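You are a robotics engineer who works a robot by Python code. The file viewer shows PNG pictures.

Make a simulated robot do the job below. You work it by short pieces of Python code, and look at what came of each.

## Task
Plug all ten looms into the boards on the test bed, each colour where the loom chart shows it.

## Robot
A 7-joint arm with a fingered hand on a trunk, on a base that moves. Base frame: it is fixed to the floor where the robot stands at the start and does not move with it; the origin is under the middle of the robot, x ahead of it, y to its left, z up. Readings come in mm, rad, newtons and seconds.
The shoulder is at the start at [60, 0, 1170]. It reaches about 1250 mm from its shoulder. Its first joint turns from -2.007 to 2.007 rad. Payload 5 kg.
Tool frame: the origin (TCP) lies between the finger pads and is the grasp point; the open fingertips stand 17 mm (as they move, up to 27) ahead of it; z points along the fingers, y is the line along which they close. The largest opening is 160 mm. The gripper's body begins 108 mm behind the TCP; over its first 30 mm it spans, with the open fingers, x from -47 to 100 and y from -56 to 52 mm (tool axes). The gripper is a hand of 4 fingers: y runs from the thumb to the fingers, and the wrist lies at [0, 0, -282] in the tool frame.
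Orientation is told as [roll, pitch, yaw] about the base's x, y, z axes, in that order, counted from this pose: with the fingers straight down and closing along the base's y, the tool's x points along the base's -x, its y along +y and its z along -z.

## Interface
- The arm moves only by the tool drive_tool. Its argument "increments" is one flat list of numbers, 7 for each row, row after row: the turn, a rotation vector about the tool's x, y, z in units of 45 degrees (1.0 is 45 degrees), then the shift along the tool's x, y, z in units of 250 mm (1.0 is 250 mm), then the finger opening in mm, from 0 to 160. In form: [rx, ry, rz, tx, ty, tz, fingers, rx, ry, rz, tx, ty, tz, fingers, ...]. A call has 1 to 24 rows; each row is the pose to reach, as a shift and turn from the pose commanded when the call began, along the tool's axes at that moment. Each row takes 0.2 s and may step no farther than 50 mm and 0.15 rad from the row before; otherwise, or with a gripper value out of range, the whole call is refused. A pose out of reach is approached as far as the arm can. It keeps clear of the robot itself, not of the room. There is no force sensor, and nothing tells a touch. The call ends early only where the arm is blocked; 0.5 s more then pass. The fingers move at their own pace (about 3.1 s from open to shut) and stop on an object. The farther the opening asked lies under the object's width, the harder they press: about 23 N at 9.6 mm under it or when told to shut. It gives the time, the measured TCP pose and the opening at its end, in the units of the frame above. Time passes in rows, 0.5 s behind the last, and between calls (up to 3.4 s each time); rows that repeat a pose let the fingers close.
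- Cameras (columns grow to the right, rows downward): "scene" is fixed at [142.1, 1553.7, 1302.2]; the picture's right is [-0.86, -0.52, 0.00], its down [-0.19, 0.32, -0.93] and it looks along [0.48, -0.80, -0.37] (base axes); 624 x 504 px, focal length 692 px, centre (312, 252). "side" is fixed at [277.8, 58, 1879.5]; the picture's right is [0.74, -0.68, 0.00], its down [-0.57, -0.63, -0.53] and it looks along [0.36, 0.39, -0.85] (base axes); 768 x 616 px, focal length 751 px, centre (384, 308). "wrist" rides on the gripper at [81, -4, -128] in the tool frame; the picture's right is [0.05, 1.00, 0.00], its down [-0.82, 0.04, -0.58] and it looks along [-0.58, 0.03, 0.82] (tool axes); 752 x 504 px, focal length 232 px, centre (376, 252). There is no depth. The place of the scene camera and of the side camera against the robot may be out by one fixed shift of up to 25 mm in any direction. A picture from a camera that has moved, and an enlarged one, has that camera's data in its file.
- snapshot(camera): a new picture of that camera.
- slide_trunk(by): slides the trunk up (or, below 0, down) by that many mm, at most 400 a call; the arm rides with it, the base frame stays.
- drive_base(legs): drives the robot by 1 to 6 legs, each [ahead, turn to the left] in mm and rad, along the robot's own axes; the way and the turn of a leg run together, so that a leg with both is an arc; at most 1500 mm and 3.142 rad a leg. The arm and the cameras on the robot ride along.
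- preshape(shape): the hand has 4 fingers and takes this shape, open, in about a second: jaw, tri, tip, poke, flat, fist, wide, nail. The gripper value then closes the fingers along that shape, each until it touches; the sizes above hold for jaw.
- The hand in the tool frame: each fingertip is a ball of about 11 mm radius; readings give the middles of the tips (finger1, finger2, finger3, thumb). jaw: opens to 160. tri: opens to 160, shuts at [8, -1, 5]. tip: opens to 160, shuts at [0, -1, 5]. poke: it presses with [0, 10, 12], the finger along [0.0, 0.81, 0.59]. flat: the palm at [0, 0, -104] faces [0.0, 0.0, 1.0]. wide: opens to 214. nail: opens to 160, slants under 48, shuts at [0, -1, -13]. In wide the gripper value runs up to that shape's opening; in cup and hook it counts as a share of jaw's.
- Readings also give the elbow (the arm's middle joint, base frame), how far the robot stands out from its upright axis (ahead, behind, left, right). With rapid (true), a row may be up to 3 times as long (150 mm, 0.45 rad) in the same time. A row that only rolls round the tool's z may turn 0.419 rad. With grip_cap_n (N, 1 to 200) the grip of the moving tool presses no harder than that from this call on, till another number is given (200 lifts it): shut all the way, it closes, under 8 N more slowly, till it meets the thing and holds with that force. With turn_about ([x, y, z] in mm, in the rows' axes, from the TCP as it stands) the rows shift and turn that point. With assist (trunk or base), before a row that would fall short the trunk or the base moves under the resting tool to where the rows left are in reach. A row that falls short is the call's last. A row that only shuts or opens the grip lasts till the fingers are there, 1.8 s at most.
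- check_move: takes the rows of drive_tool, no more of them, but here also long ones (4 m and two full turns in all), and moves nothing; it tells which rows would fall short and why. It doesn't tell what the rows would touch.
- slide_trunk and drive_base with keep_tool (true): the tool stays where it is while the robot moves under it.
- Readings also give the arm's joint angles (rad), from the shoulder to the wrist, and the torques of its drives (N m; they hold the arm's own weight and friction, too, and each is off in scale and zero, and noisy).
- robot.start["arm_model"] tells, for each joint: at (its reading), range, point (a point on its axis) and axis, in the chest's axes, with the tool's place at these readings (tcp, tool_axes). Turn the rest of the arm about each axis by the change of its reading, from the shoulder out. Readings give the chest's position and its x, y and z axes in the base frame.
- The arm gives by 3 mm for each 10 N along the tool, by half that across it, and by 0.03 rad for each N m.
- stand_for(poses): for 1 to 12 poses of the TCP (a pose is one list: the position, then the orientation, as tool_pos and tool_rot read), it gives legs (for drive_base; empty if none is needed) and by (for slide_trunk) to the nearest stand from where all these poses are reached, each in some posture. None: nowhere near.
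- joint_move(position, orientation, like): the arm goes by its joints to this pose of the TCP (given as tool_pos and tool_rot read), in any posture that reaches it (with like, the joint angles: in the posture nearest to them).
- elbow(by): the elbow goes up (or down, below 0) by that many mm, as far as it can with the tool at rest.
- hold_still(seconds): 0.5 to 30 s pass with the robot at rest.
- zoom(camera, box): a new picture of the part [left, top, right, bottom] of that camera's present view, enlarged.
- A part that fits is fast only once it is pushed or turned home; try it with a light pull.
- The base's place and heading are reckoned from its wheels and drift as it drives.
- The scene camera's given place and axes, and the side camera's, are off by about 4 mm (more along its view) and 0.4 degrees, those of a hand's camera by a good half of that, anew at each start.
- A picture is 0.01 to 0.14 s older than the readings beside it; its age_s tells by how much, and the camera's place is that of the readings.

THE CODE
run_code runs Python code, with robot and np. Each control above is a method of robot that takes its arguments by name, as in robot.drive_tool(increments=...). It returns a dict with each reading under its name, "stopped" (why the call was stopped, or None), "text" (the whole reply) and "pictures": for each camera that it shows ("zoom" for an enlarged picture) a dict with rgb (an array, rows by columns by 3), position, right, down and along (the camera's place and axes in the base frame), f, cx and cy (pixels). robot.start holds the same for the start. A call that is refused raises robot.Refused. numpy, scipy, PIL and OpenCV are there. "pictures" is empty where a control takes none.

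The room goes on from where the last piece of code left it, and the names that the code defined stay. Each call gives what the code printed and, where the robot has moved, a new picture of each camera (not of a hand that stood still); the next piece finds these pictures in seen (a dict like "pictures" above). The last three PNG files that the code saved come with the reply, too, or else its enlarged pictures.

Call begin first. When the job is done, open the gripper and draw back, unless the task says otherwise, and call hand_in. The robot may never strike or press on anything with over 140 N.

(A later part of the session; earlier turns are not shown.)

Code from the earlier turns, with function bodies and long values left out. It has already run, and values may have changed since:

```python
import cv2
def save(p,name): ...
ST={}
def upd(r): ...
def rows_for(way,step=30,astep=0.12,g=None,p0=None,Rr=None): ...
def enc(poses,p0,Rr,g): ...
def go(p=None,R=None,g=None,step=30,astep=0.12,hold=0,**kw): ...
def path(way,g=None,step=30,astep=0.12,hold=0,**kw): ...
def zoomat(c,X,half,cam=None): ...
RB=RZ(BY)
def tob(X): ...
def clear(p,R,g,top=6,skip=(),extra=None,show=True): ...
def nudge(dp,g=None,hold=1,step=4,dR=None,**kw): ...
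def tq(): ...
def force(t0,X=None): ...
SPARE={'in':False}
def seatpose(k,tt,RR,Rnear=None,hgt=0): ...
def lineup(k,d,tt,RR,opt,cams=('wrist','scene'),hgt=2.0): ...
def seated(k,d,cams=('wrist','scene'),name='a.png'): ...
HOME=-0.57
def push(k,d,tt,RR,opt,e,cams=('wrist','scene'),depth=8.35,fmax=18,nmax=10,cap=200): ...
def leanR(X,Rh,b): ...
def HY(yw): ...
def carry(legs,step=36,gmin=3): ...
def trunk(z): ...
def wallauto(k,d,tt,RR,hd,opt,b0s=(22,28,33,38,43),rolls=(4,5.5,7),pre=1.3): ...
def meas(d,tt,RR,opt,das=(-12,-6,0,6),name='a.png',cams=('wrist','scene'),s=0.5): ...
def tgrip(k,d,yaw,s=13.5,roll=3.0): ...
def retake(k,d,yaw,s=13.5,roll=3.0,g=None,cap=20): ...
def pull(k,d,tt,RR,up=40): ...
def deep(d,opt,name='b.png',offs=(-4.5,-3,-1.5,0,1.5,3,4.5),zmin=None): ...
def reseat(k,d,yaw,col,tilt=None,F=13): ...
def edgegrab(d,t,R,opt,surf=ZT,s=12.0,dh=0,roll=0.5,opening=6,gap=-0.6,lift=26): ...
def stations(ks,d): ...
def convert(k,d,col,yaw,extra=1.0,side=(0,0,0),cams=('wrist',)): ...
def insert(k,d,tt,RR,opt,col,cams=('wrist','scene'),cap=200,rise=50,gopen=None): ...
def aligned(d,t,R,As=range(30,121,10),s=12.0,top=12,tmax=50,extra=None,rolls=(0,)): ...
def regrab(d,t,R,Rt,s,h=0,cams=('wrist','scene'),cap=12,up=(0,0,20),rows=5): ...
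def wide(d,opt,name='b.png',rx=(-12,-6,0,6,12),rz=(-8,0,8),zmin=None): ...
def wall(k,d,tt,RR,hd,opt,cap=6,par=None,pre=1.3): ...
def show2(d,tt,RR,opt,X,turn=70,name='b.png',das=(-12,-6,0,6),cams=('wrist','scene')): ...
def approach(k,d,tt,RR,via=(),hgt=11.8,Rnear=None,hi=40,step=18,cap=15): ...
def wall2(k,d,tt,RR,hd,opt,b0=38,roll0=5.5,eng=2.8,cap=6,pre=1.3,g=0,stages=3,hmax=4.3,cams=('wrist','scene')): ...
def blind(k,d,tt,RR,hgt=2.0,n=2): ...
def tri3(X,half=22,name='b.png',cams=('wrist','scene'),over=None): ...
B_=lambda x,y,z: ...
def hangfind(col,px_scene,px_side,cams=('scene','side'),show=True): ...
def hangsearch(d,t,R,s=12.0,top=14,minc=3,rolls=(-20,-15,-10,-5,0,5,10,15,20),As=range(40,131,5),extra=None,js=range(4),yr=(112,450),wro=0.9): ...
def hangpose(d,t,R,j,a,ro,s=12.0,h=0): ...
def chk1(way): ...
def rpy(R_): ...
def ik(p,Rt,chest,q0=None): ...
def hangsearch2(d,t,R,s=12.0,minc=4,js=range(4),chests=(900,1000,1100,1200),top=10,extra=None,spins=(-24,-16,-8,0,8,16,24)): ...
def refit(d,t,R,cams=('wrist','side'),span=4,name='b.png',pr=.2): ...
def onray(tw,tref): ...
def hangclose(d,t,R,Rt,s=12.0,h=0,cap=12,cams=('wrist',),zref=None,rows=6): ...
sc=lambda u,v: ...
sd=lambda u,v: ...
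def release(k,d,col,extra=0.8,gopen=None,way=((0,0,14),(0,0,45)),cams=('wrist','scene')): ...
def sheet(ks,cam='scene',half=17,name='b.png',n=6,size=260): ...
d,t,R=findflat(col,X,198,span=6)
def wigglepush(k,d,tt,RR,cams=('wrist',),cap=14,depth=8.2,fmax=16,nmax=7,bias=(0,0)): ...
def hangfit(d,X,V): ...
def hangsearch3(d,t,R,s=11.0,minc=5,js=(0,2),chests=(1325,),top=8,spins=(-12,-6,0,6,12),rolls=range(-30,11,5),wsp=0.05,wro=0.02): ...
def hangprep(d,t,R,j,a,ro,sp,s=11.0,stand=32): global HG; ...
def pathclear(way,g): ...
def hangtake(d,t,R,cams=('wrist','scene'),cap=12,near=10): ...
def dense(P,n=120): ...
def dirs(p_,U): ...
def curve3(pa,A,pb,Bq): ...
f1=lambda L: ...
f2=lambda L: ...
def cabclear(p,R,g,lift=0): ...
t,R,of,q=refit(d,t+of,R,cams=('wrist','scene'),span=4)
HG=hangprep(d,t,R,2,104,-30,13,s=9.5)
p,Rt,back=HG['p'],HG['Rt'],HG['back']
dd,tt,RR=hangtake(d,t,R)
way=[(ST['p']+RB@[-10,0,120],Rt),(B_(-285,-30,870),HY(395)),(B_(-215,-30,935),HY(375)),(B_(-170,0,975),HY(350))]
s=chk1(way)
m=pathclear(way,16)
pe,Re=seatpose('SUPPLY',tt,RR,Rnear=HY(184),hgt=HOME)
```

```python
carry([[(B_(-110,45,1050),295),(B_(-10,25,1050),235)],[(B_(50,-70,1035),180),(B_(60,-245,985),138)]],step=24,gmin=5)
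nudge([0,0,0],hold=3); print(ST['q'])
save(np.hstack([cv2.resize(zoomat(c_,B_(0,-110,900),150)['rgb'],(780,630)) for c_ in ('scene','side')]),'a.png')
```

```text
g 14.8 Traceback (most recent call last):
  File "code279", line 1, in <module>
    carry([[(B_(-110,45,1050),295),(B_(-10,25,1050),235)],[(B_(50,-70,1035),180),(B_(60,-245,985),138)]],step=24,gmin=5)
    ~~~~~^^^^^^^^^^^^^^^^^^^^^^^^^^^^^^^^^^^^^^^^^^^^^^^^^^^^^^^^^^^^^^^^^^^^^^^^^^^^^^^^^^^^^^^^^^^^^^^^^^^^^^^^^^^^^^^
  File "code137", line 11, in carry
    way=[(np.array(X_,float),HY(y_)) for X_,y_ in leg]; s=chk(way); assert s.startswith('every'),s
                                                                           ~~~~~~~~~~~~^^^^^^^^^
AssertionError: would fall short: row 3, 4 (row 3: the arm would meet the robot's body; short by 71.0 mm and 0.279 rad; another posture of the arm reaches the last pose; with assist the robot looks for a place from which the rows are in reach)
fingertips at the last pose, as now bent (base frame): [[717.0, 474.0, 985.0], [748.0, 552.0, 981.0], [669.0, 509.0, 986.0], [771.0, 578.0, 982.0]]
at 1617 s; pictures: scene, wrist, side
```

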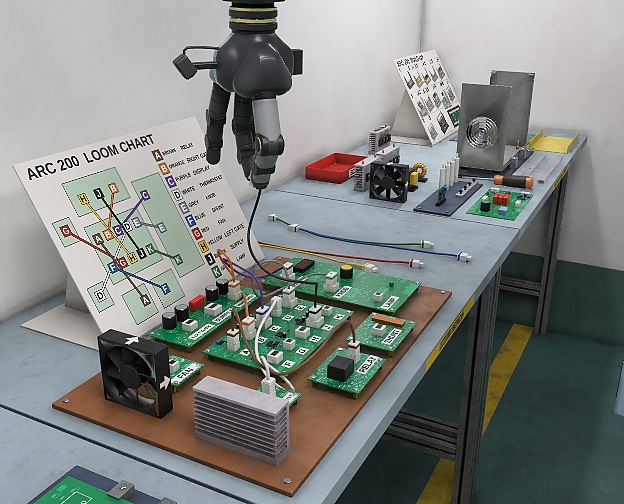

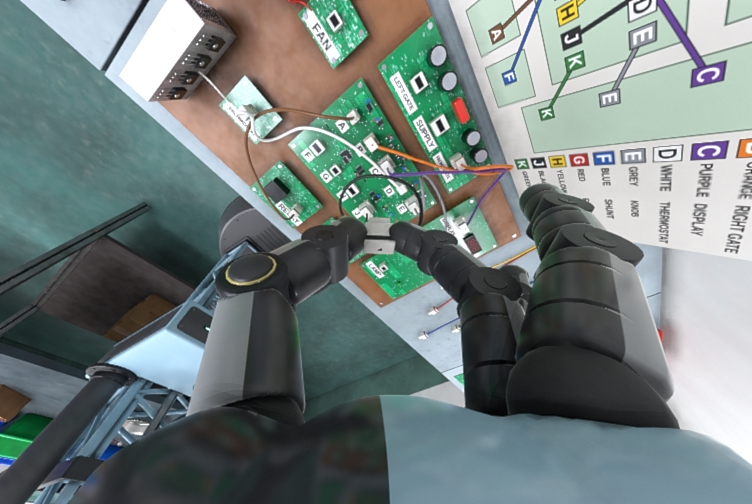

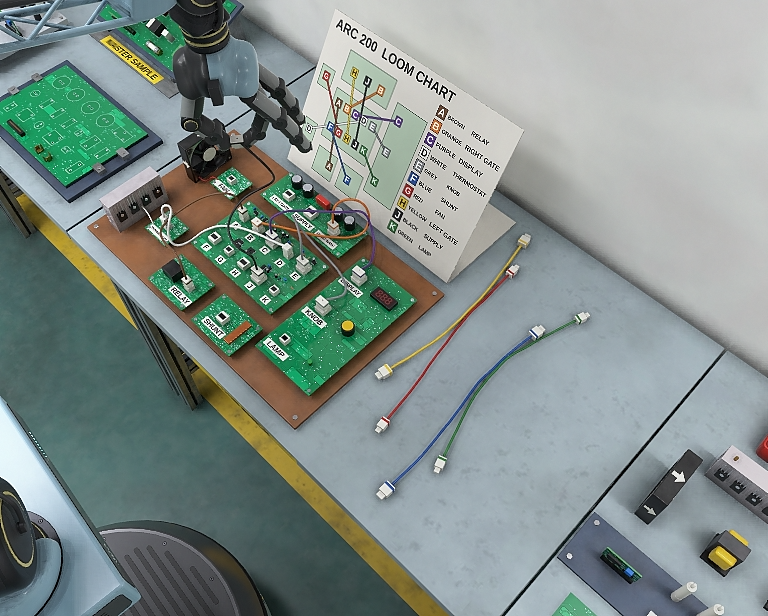

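```python
print(ST['q'],ST['r']['elbow'])
r=upd(robot.elbow(by=150)); print(r['stopped'],ST['q'],r['elbow'],r['grip_width'])
print(chk1([(B_(50,-70,1035),HY(180)),(B_(60,-245,985),HY(138))]))
```

```text
[-1.24  0.57 -1.15  1.6   0.52  1.29  0.61] [208.8, 816.9, 1410.6]
None [-1.09  0.45 -0.87  1.61  0.33  1.22  0.76] [216.1, 757.6, 1435.7] 14.8
would fall short: row 3, 4 (row 3: the arm would meet the robot's body; short by 71.0 mm and 0.279 rad; another posture of the arm reaches the last pose; with assist the
at 1618 s; pictures: scene, wrist, side
```

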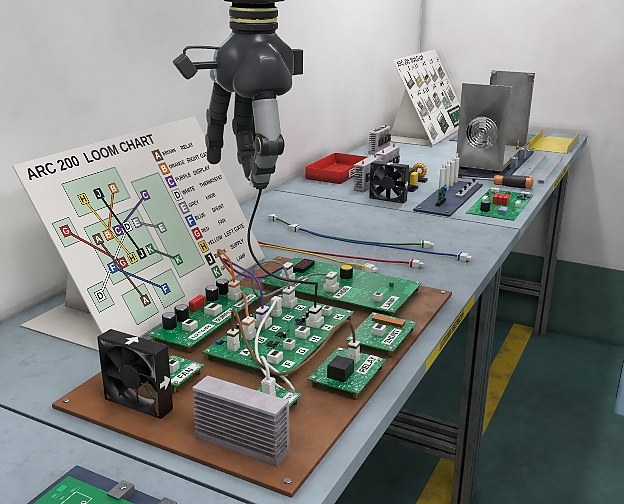

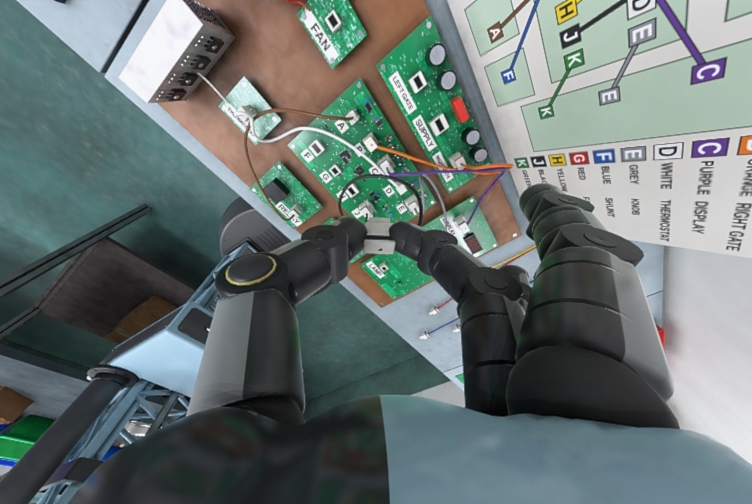

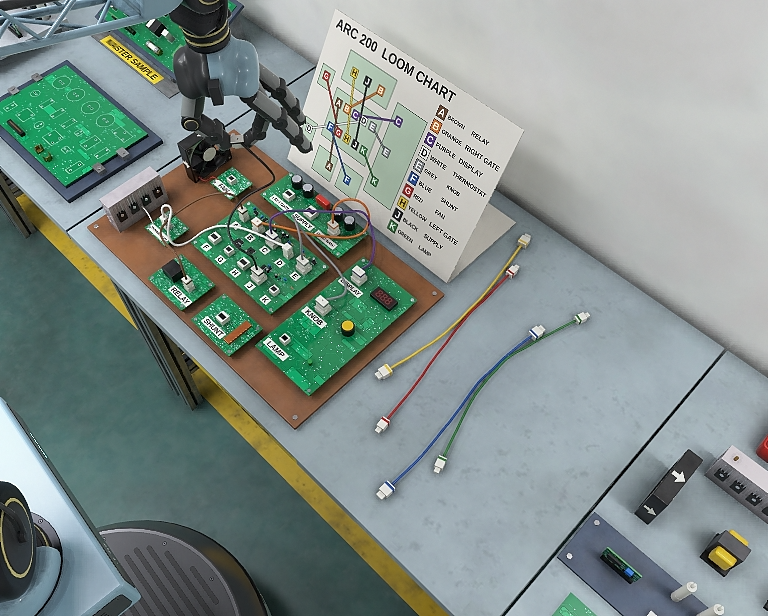

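```python
r=upd(robot.elbow(by=100)); print(r['stopped'],ST['q'],r['elbow'])
def chkf(way,step=45,astep=0.14):
    poses=rows_for(way,step,astep)
    while len(poses)>24: step*=1.3; astep*=1.3; poses=rows_for(way,step,astep)
    return robot.check_move(increments=enc(poses,ST['p'],ST['R'],ST['g']))['text'].split('\n')[0][:200]
for way in ([(B_(50,-70,1035),HY(180))],[(B_(50,-70,1035),HY(180)),(B_(60,-245,985),HY(138))],[(B_(50,-70,1035),HY(190)),(B_(60,-245,985),HY(160))]): print(chkf(way))
```

```text
None [-1.09  0.45 -0.87  1.61  0.33  1.22  0.76] [216.1, 757.6, 1435.7]
every row is in reach
would fall short: row 8, 9, 10, 11, 12, 13 (row 8: the arm would meet the robot's body; short by 10.0 mm and 0.035 rad; another posture of the arm reaches the last pose; with assist the robot looks fo
would fall short: row 7, 8, 9, 10, 11 (row 7: the arm would meet the robot's body; short by 12.0 mm and 0.035 rad; another posture of the arm reaches the last pose; with assist the robot looks for a p
at 1619 s; pictures: scene, wrist, side
```

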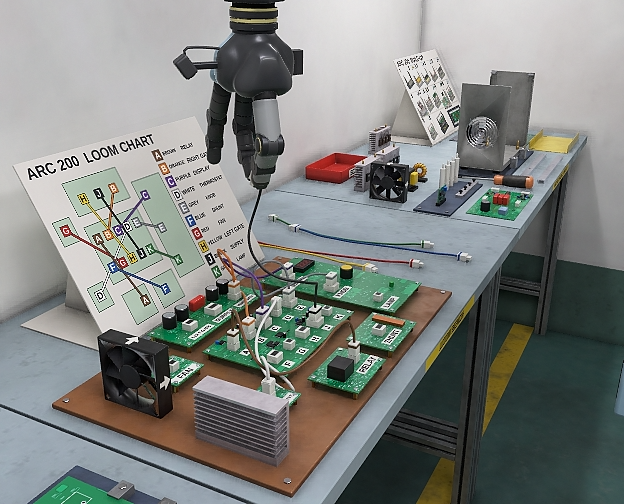

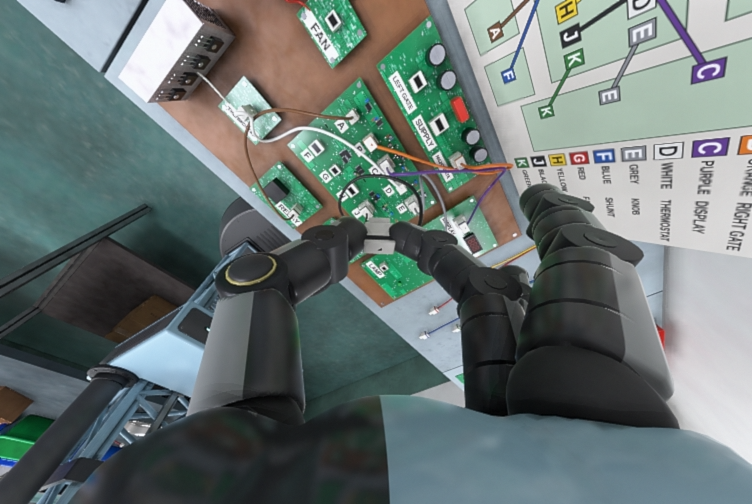

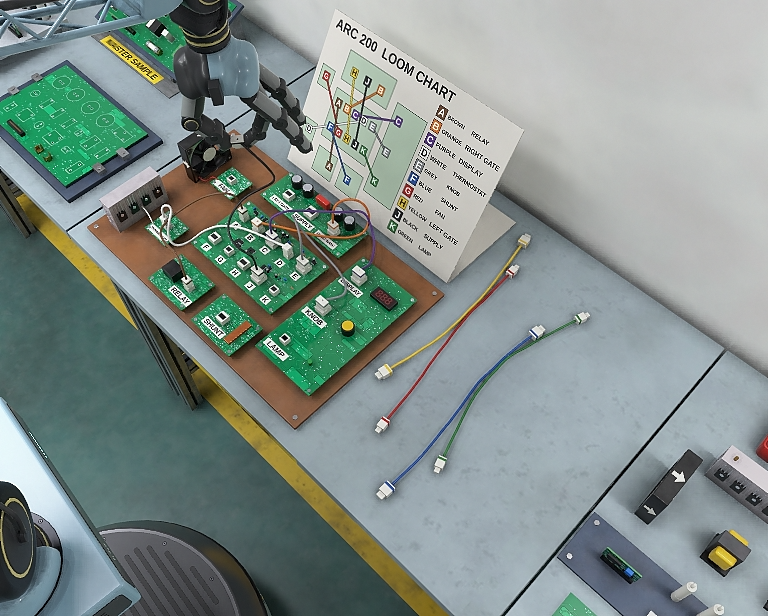

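```python
trunk(1180)
r=upd(robot.elbow(by=100)); print(r['stopped'],ST['q'],r['elbow'])
for way in ([(B_(50,-70,1035),HY(180)),(B_(60,-245,985),HY(138))],[(B_(50,-70,1035),HY(190)),(B_(60,-245,985),HY(160))]): print(chkf(way))
```

```text
trunk None 1025.6 [-1.08  0.47 -0.86  1.64  0.35  1.18  0.75]
None [-1.08  0.47 -0.86  1.64  0.35  1.18  0.75] [222.7, 762.8, 1459.1]
would fall short: row 8, 9, 10, 11, 12, 13 (row 8: the arm would meet the robot's body; short by 7.0 mm and 0.035 rad; another posture of the arm reaches the last pose; with assist the robot looks for
would fall short: row 7, 8, 9, 10, 11 (row 7: the arm would meet the robot's body; short by 12.0 mm and 0.035 rad; another posture of the arm reaches the last pose; with assist the robot looks for a p
at 1620 s; pictures: scene, wrist, side
```

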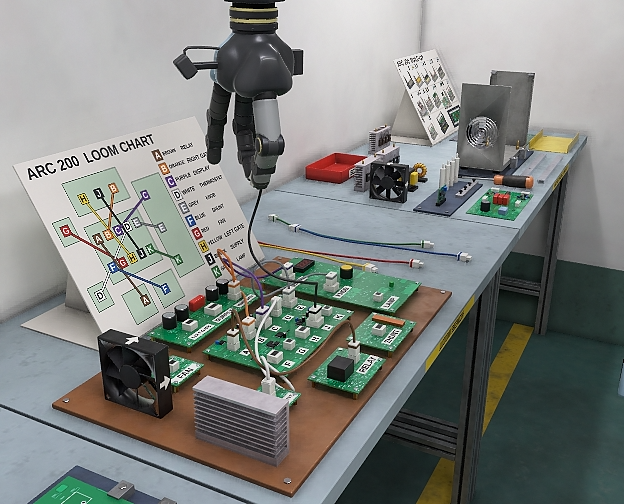

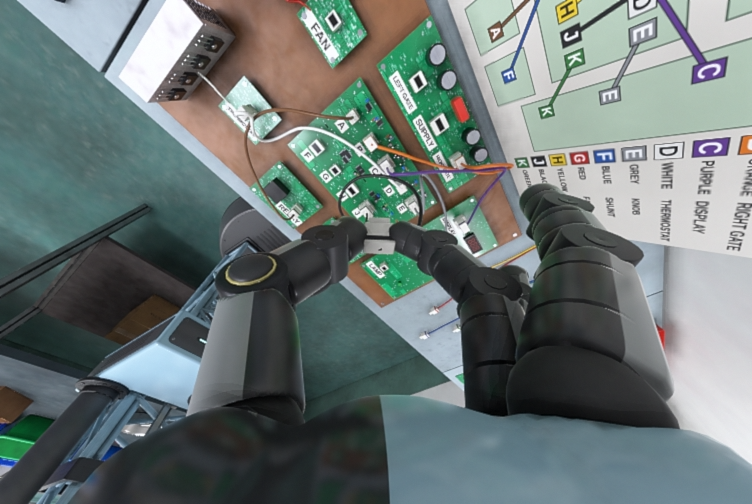

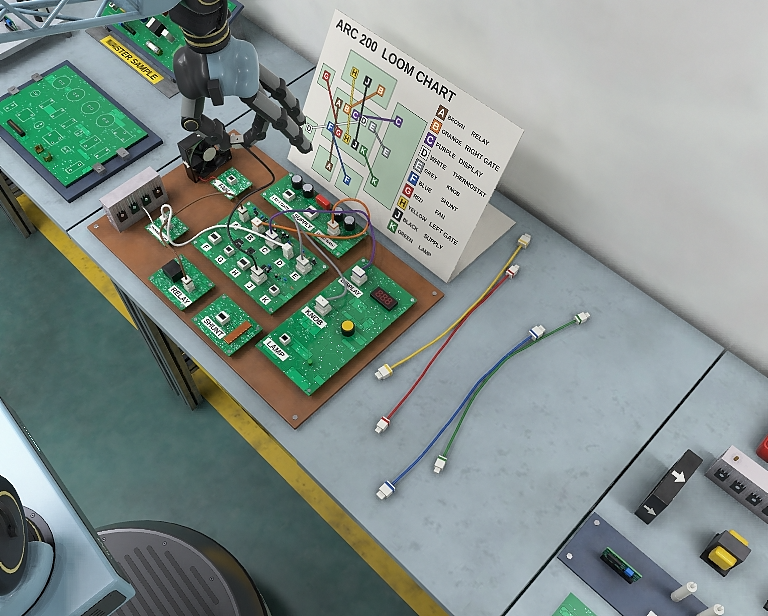

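```python
r=upd(robot.elbow(by=-70)); print(r['stopped'],ST['q'],r['elbow'])
trunk(1330)
r=upd(robot.elbow(by=200)); print(r['stopped'],ST['q'],r['elbow'],r['grip_width'],ST['p'])
```

```text
None [-1.31  0.74 -1.36  1.64  0.72  1.34  0.46] [202.9, 878.9, 1392.6]
trunk None 1328.6 [-1.16  1.01 -1.03  1.84  1.07  0.93  0.25]
None [-0.67  0.72 -0.28  1.84  0.26  0.6   0.84] [364.8, 768.7, 1679.0] 14.8 [ 673.3  829.2 1049.6]
at 1629 s; pictures: scene, wrist, side
```

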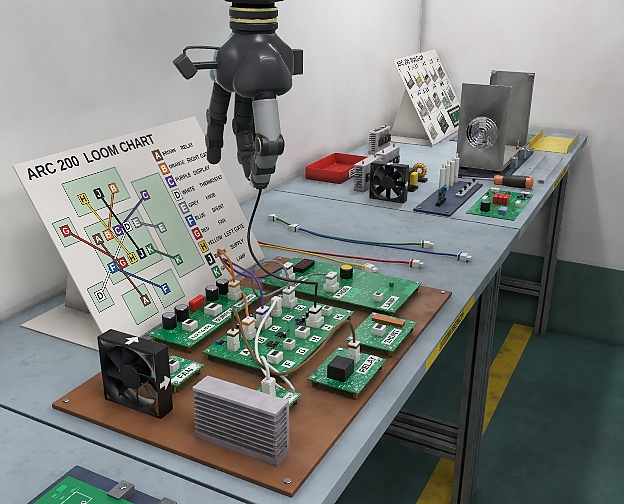

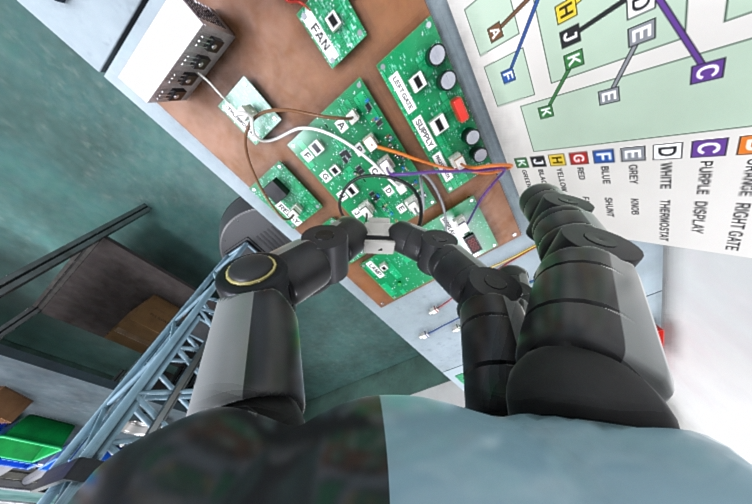

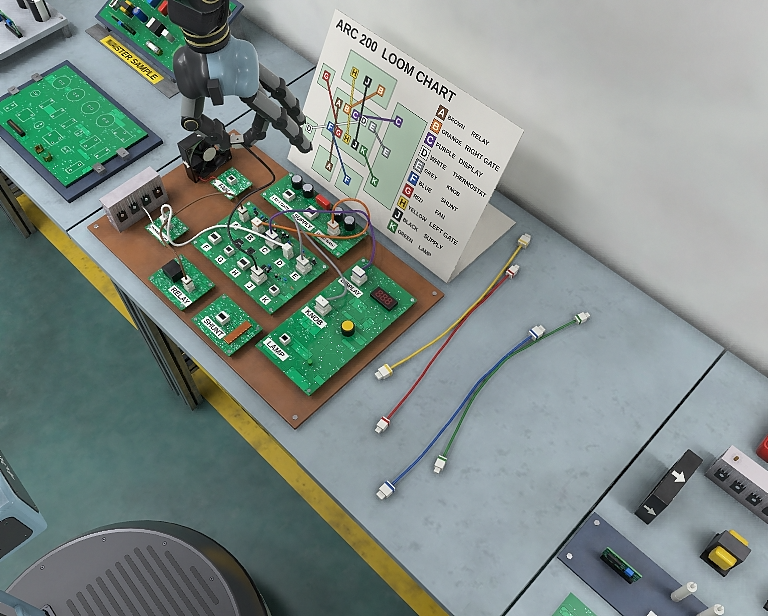

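```python
way=[(B_(50,-70,1035),HY(182)),(B_(60,-240,985),HY(145))]; s=chkf(way); print(s); assert s.startswith('every')
path(way,step=24,astep=0.13,hold=2); print(ST['q'],ST['r']['grip_width'])
trunk(960)
save(np.hstack([cv2.resize(zoomat(c_,B_(0,-110,900),150)['rgb'],(780,630)) for c_ in ('scene','side')]),'a.png')
```

```text
every row is in reach
[-0.45  0.95 -0.58  1.71  0.68  0.72  1.7 ] 14.8
trunk None 1113.3 [-0.57  0.68 -0.77  1.67  0.49  1.02  1.81]
at 1637 s; pictures: scene, wrist, side, a.png
```

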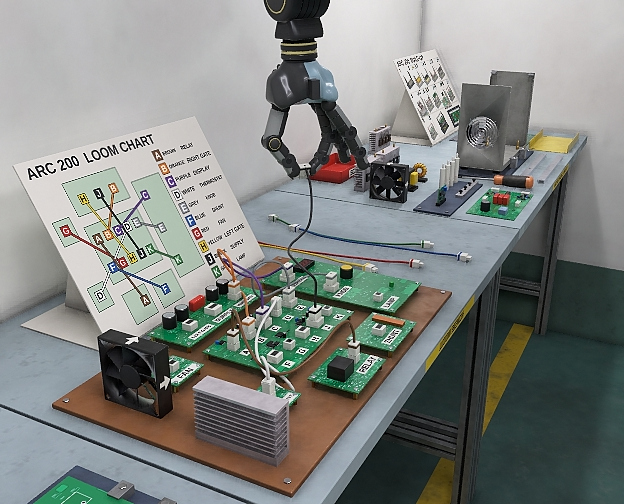

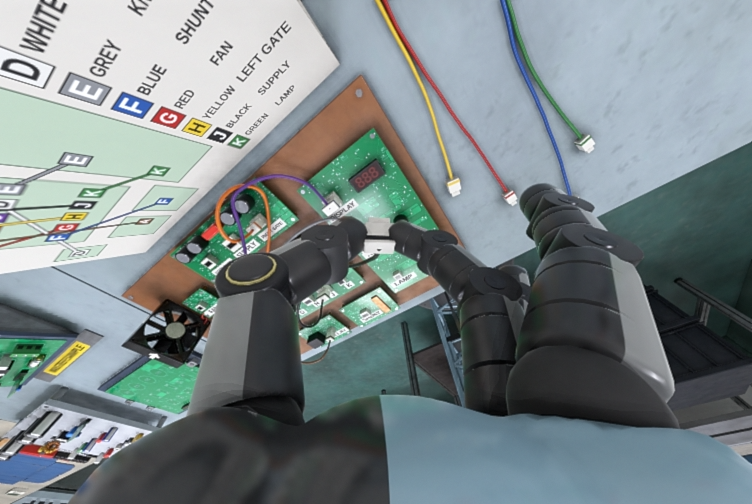

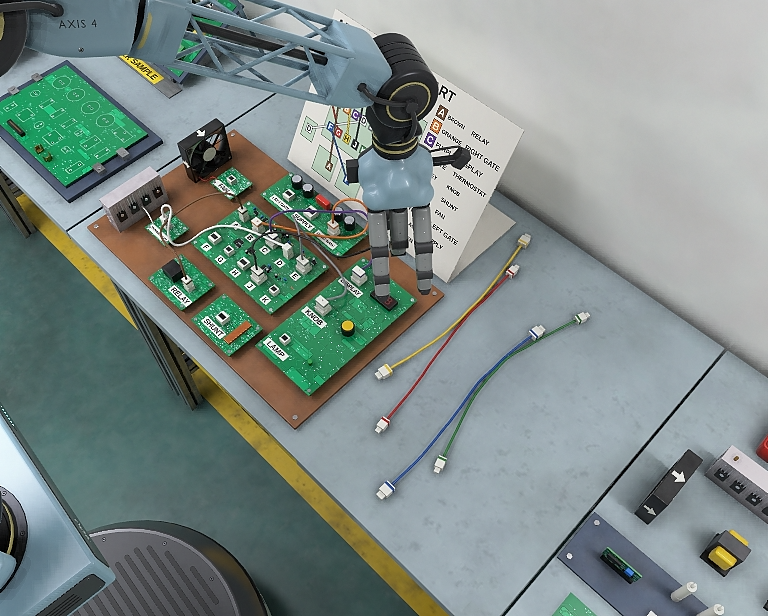

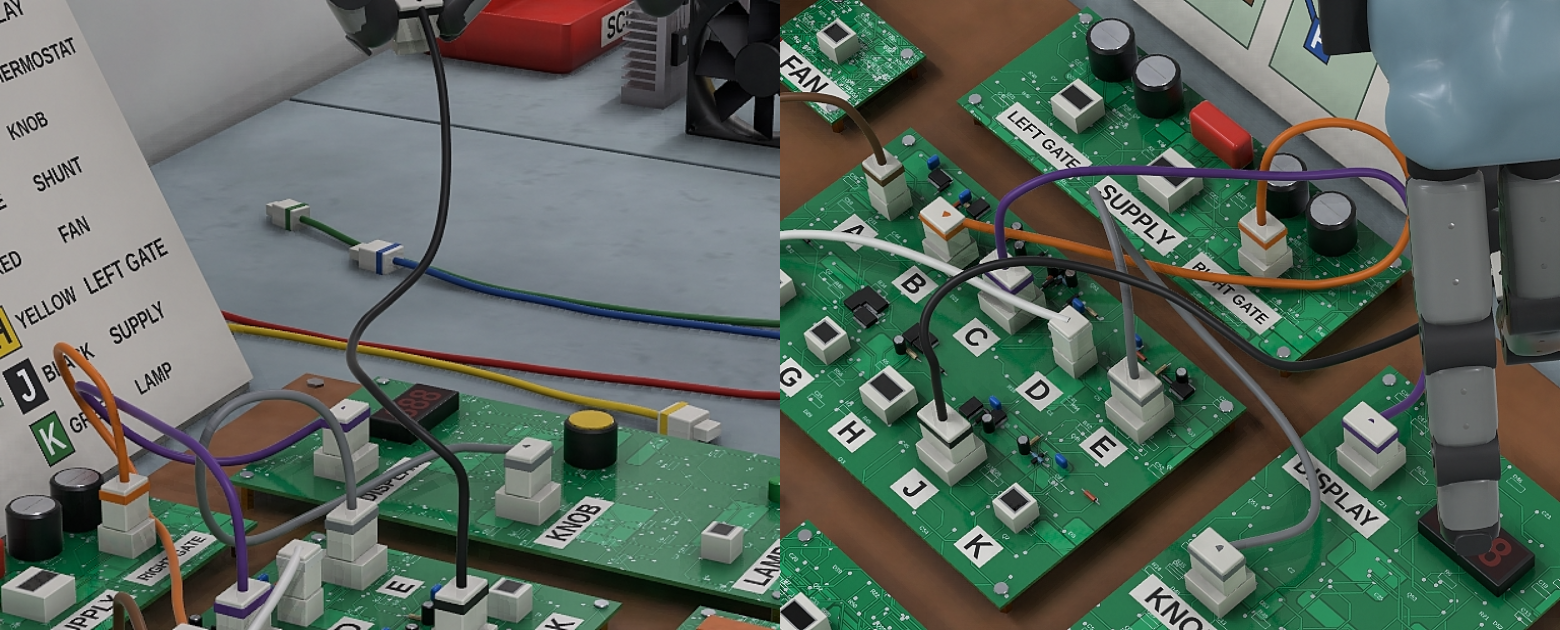

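```python
r=upd(robot.elbow(by=120)); print(ST['q']); trunk(980)
SPARE['in']=True
pe,Re=seatpose('SUPPLY',tt,RR,Rnear=HY(184),hgt=11.8)
way=[(B_(80,-140,965),HY(165)),(pe+RB@[-8,-20,115],Re),(pe+[0,0,70],Re)]; s=chkf(way+[(pe-[0,0,12],Re)]); m=pathclear(way,16); print(s,m); assert s.startswith('every') and m[0]>5
path(way,step=16,astep=0.1,hold=3); print(ST['q'],ST['r']['grip_width'])
save(np.hstack([cv2.resize(zoomat(c_,B_(20,-30,880),140)['rgb'],(780,630)) for c_ in ('scene','side')]),'a.png')
```

```text
[-0.35  0.59 -0.43  1.67  0.24  0.96  2.01]
trunk None 979.3 [-0.37  0.47 -0.46  1.54  0.18  1.2   2.05]
every row is in reach (52.9, 'chart', 'cam')
[-0.45  0.77 -0.22  1.19  0.18  1.46  1.72] 14.9
at 1645 s; pictures: scene, wrist, side, a.png
```

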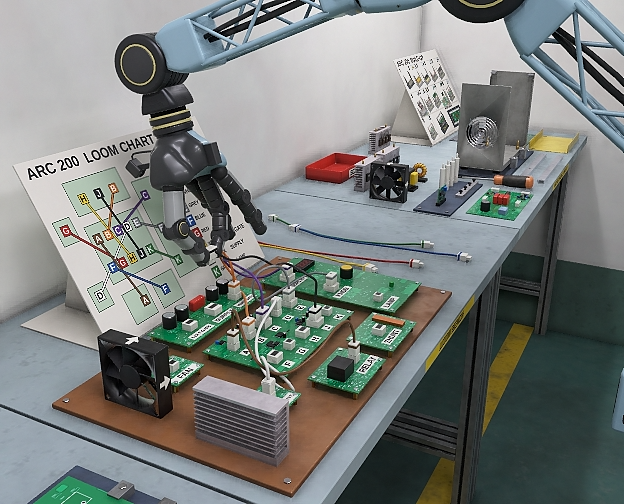

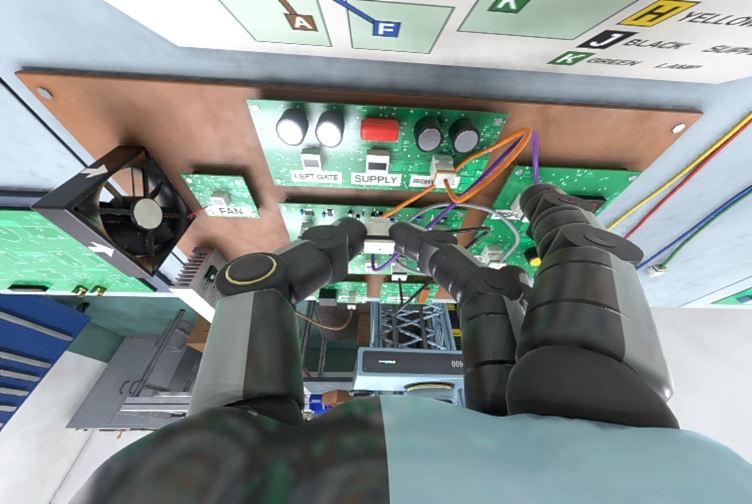

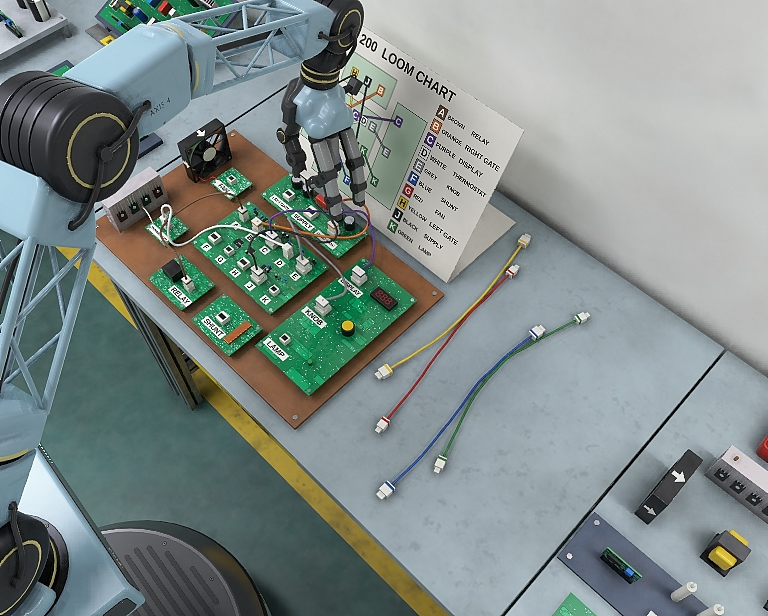

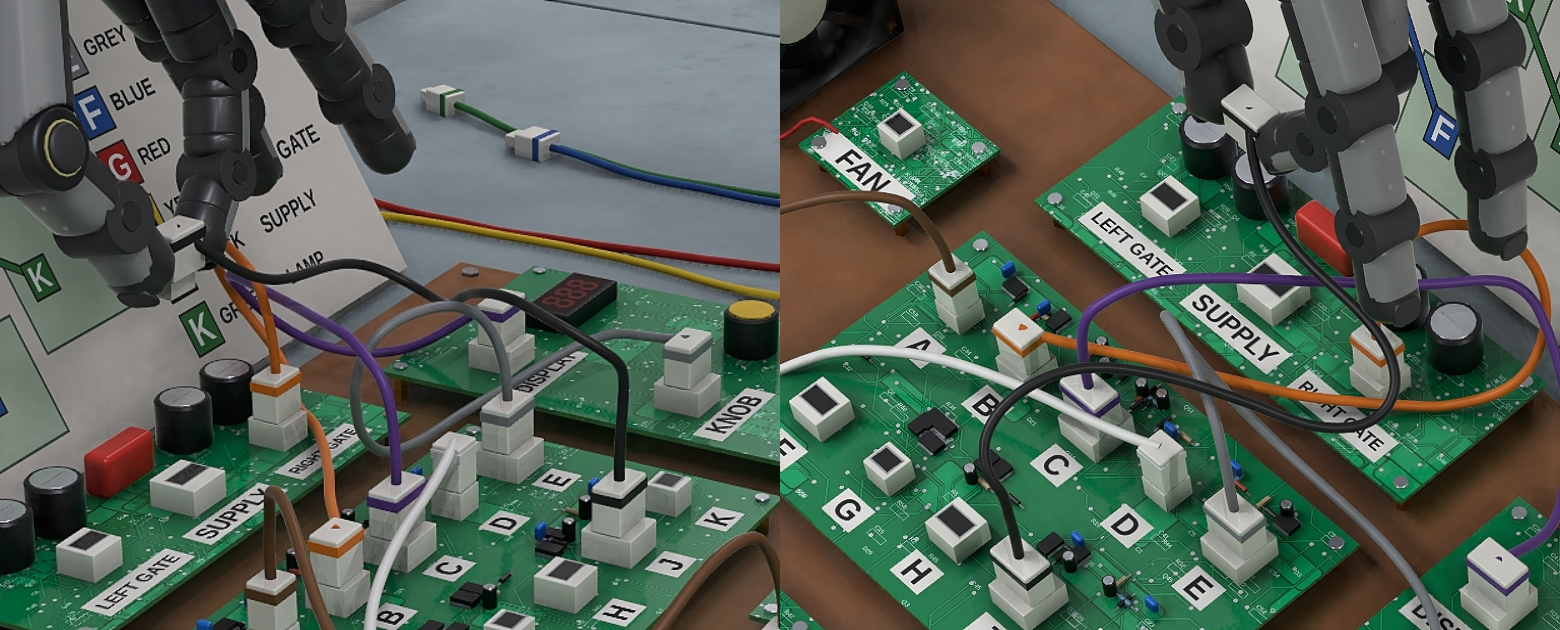

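```python
t0=tq(); go(pe+[0,0,25],Re,step=7,hold=0,grip_cap_n=15); go(pe+[0,0,2],Re,step=5,hold=1); print((force(t0)@RB).round(0))
tt,RR,e=lineup('SUPPLY',d,tt,RR,1,cams=('wrist','scene'),hgt=2.2)
clear(ST['p']-[0,0,10.7],ST['R'],16,skip=('sSUPPLY',),top=5)
save(np.hstack([cv2.resize(zoomat(c_,B_(70,-40,850),90)['rgb'],(780,630)) for c_ in ('scene','side')]),'b.png')
```

```text
[ 0.  1. -0.]
nose [-2.22  0.1   5.39] turn [ 1.1  0.  -0.1] [0.82, 0.9] a 106 s 9.1 h -1.2 g 14.4 fix 2
nose [-0.51 -0.66  2.51] turn [-0.2 -0.  -0. ] [0.79, 0.97] a 106 s 9.3 h -1.3 g 14.4 fix 2
nose [ 0.74 -0.26  2.44] turn [-0.5 -0.1 -0.2] [0.76, 0.94] a 106 s 9.1 h -1.1 g 14.4 fix 2
nose [-0.68  0.61  2.29] turn [-0.4 -0.1 -0.1] [0.78, 0.94] a 106 s 9.2 h -1.2 g 14.4 fix 2
nose [ 0.04 -0.03  2.13] turn [-0.2  0.  -0.1] [0.78, 0.95] a 106 s 9.1 h -1.1 g 14.4 fix 2
[(1.3, 'supb', 'spn30'), (2.9, 'cap-70', 'sp30'), (3.5, 'supb', 'tnail'), (4.1, 'supb', 'sp30'), (6.1, 'pRGATE', 'fmid')]
at 1654 s; pictures: scene, wrist, side, a.png, b.png
```

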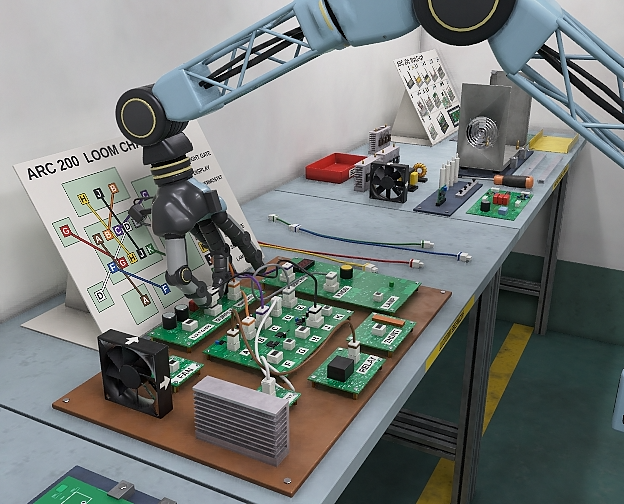

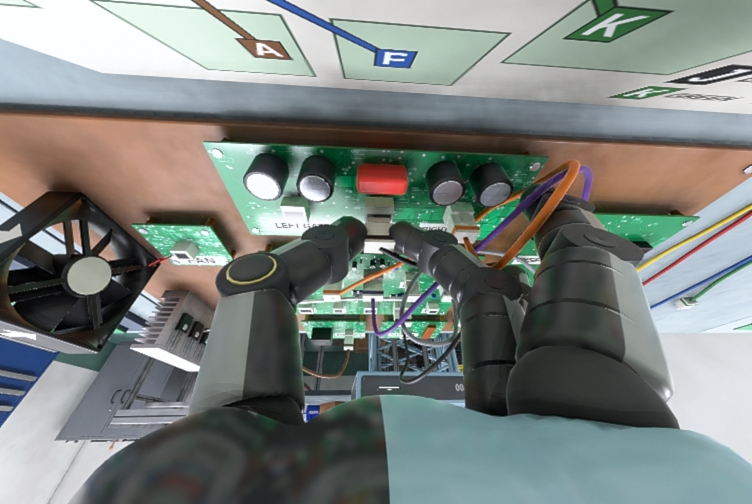

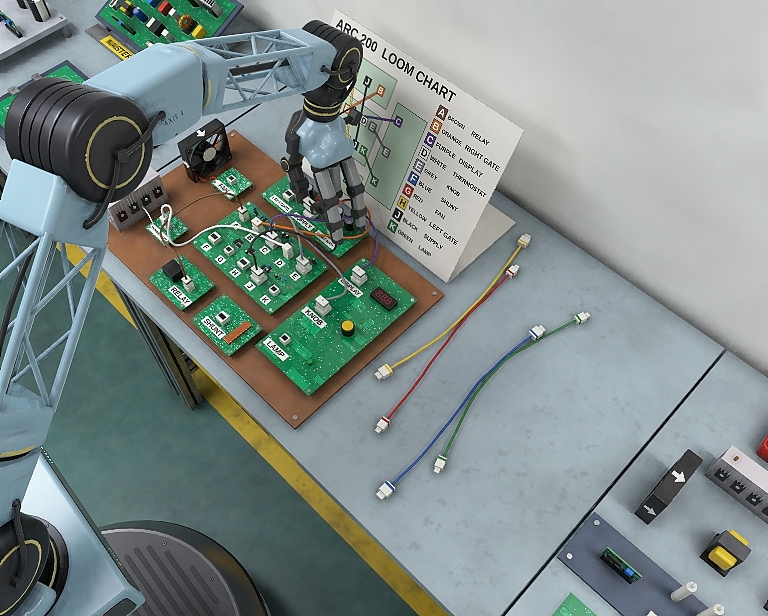

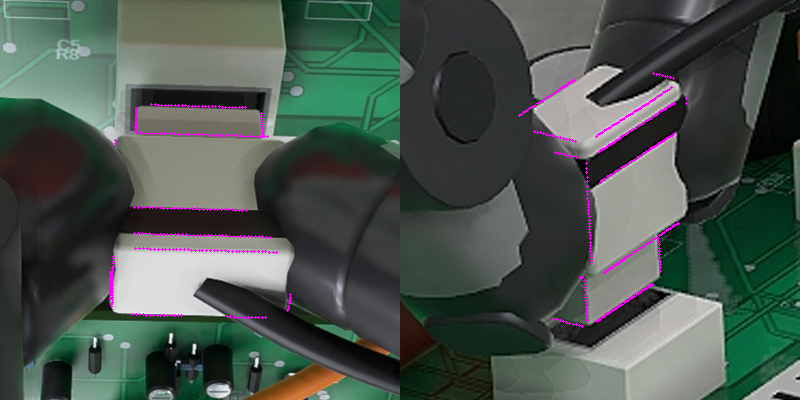

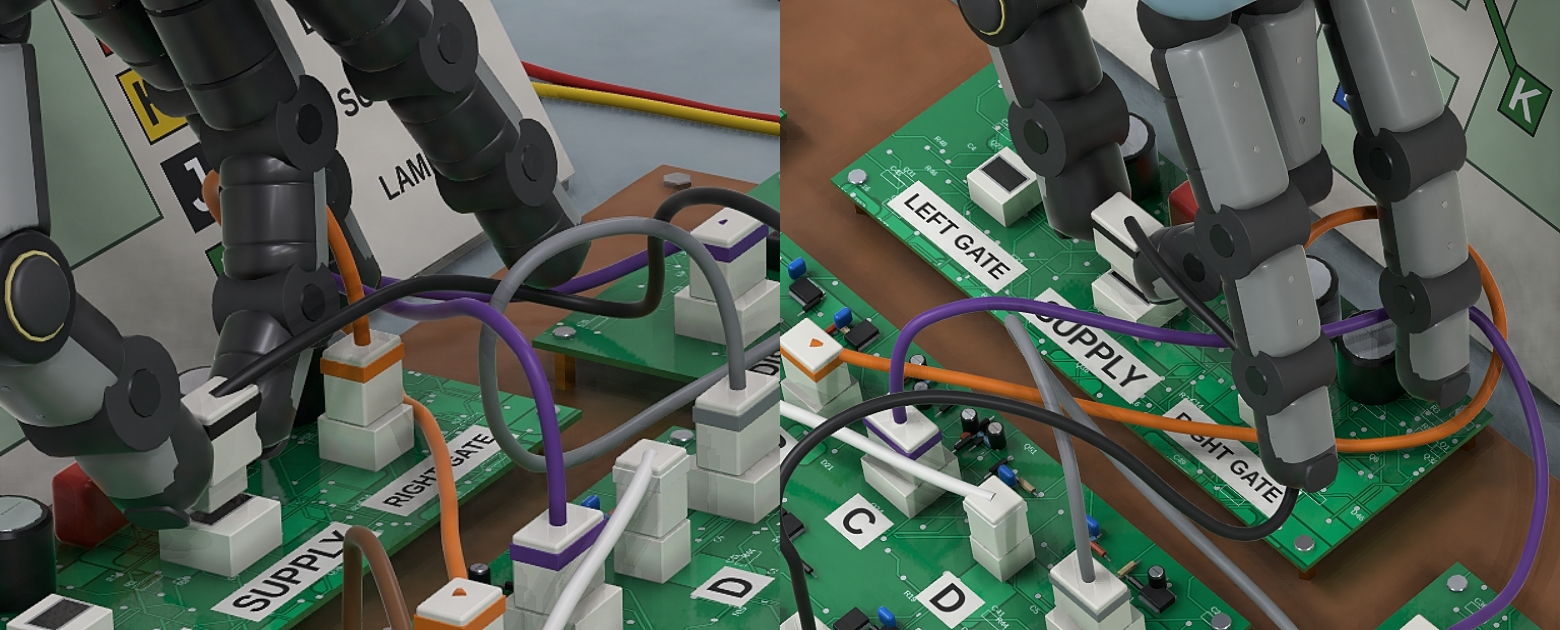

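```python
import inspect
tt,RR,e=push('SUPPLY',d,tt,RR,1,e,cams=('wrist','scene'),cap=18,fmax=15,depth=7.5)
```

```text
nose [ 0.16 -0.06 -0.15] turn [-0.3  0.2 -0.3] [0.73, 0.94] a 106 s 9.0 h -1.0 g 14.4 fix 2
    F [-0. -0.  1.] cmd 3.0
nose [ 0.13 -0.19 -1.57] turn [-0.1 -1.8  0. ] [0.77, 0.95] a 108 s 8.9 h -1.0 g 14.4 fix 2
    F [0. 0. 3.] cmd 5.2
nose [ 0.2  -0.19 -2.15] turn [-0.5 -0.3 -0.1] [0.78, 0.84] a 106 s 8.6 h -1.0 g 14.5 fix 2
    F [ 1. -0.  5.] cmd 7.4
nose [ 0.25 -0.32 -3.99] turn [-0.4  0.4 -0.1] [0.81, 0.93] a 105 s 8.1 h -1.0 g 14.4 fix 2
    F [0. 0. 8.] cmd 10.4
nose [-1.56  0.47 -7.9 ] turn [-0.3 -0.   0.8] [0.75, 0.28] a 106 s 7.6 h -2.6 g 14.3 fix 2
    F [ 1. -2.  5.] cmd 13.4
at 1659 s; pictures: scene, wrist, side, b.png
```

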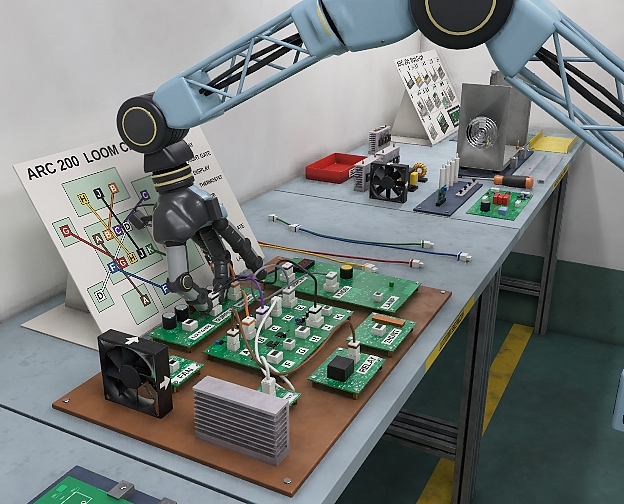

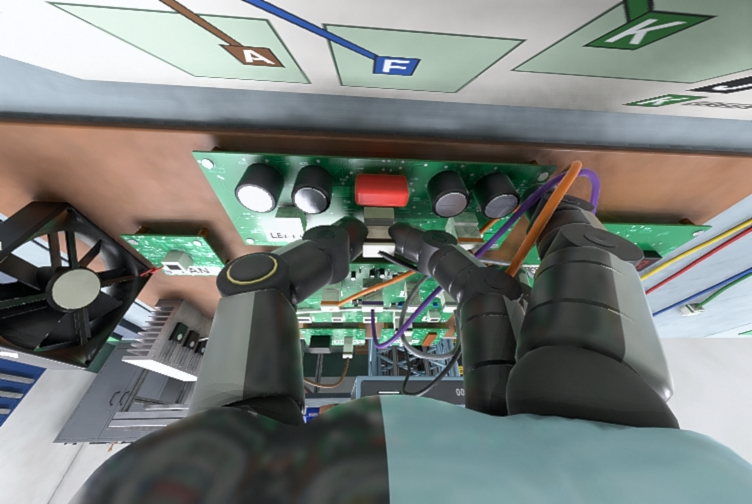

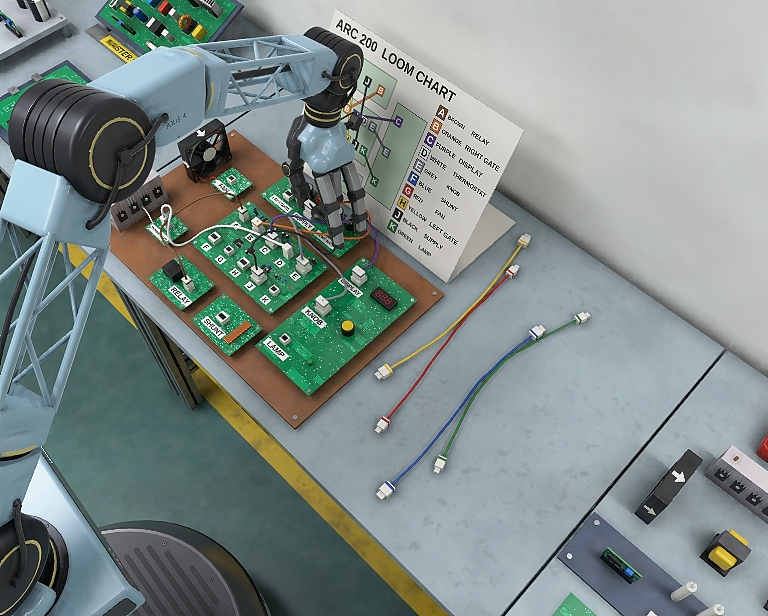

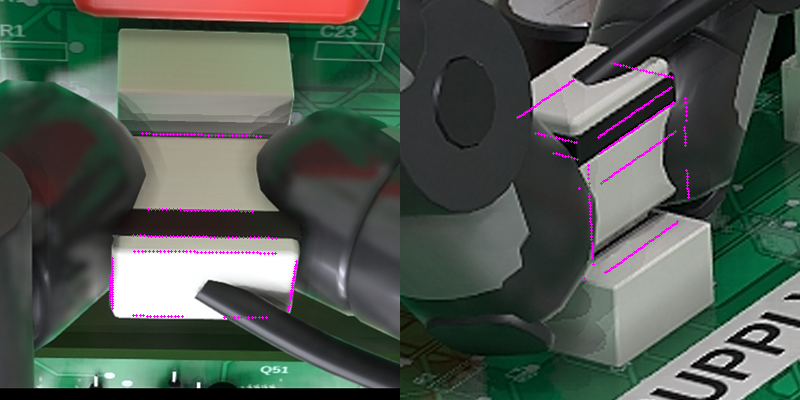

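```python
print(force(ST['t0'])@RB)
r=seated('SUPPLY',d,cams=('wrist','scene')); print(r)
```

```text
[ 0.82 -1.52  4.59]
SUPPLY shoulder [0.37 0.6  2.22] turn [-0.1  1.   0.7] [0.85, 0.78]
[0.37 0.6  2.22]
at 1659 s; pictures: a.png
```

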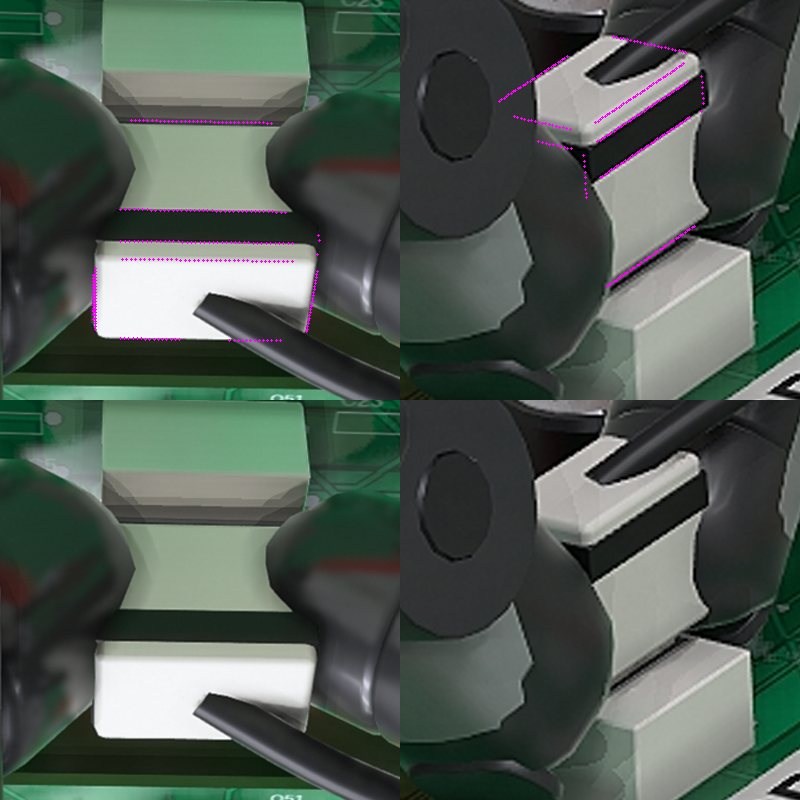

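```python
for i in range(2):
    nudge([0,0,-2.0],step=2,hold=1); F=force(ST['t0'])@RB; print(F.round(1))
    r=seated('SUPPLY',d,cams=('wrist','scene'))
    if r[2]<0.1 or F[2]>12: break
print({k:np.round(tob(np.array(v)),1) if hasattr(v,'__len__') and len(v)==3 else v for k,v in ST['r'].items() if k.startswith('finger') or k=='thumb'})
print(ST['r'].keys())
```

```text
[-0.1 -1.6  7.7]
SUPPLY shoulder [0.45 0.35 2.25] turn [-0.2  2.4  0.7] [0.87, 0.87]
[-0.  -1.8  9.6]
SUPPLY shoulder [0.48 0.24 1.4 ] turn [0.3 4.  0.4] [0.77, 0.86]
{'fingertips': [[29.9, 94.3, 3.8], [0.3, 14.7, 4.4], [-30.7, 100.6, 2.7], [0.4, -19.0, 3.3]]}
dict_keys(['stopped', 'text', 'time', 'tool_pos', 'tool_rot', 'grip_width', 'shape', 'fingertips', 'joint angles', 'joint torques', 'elbow', "joints allow a turn about the tool's z of", 'trunk travel left (down, up)', 'robot x, y, heading', 'stands out', 'chest position', 'chest axes', 'pictures'])
at 1662 s; pictures: scene, wrist, side, a.png
```

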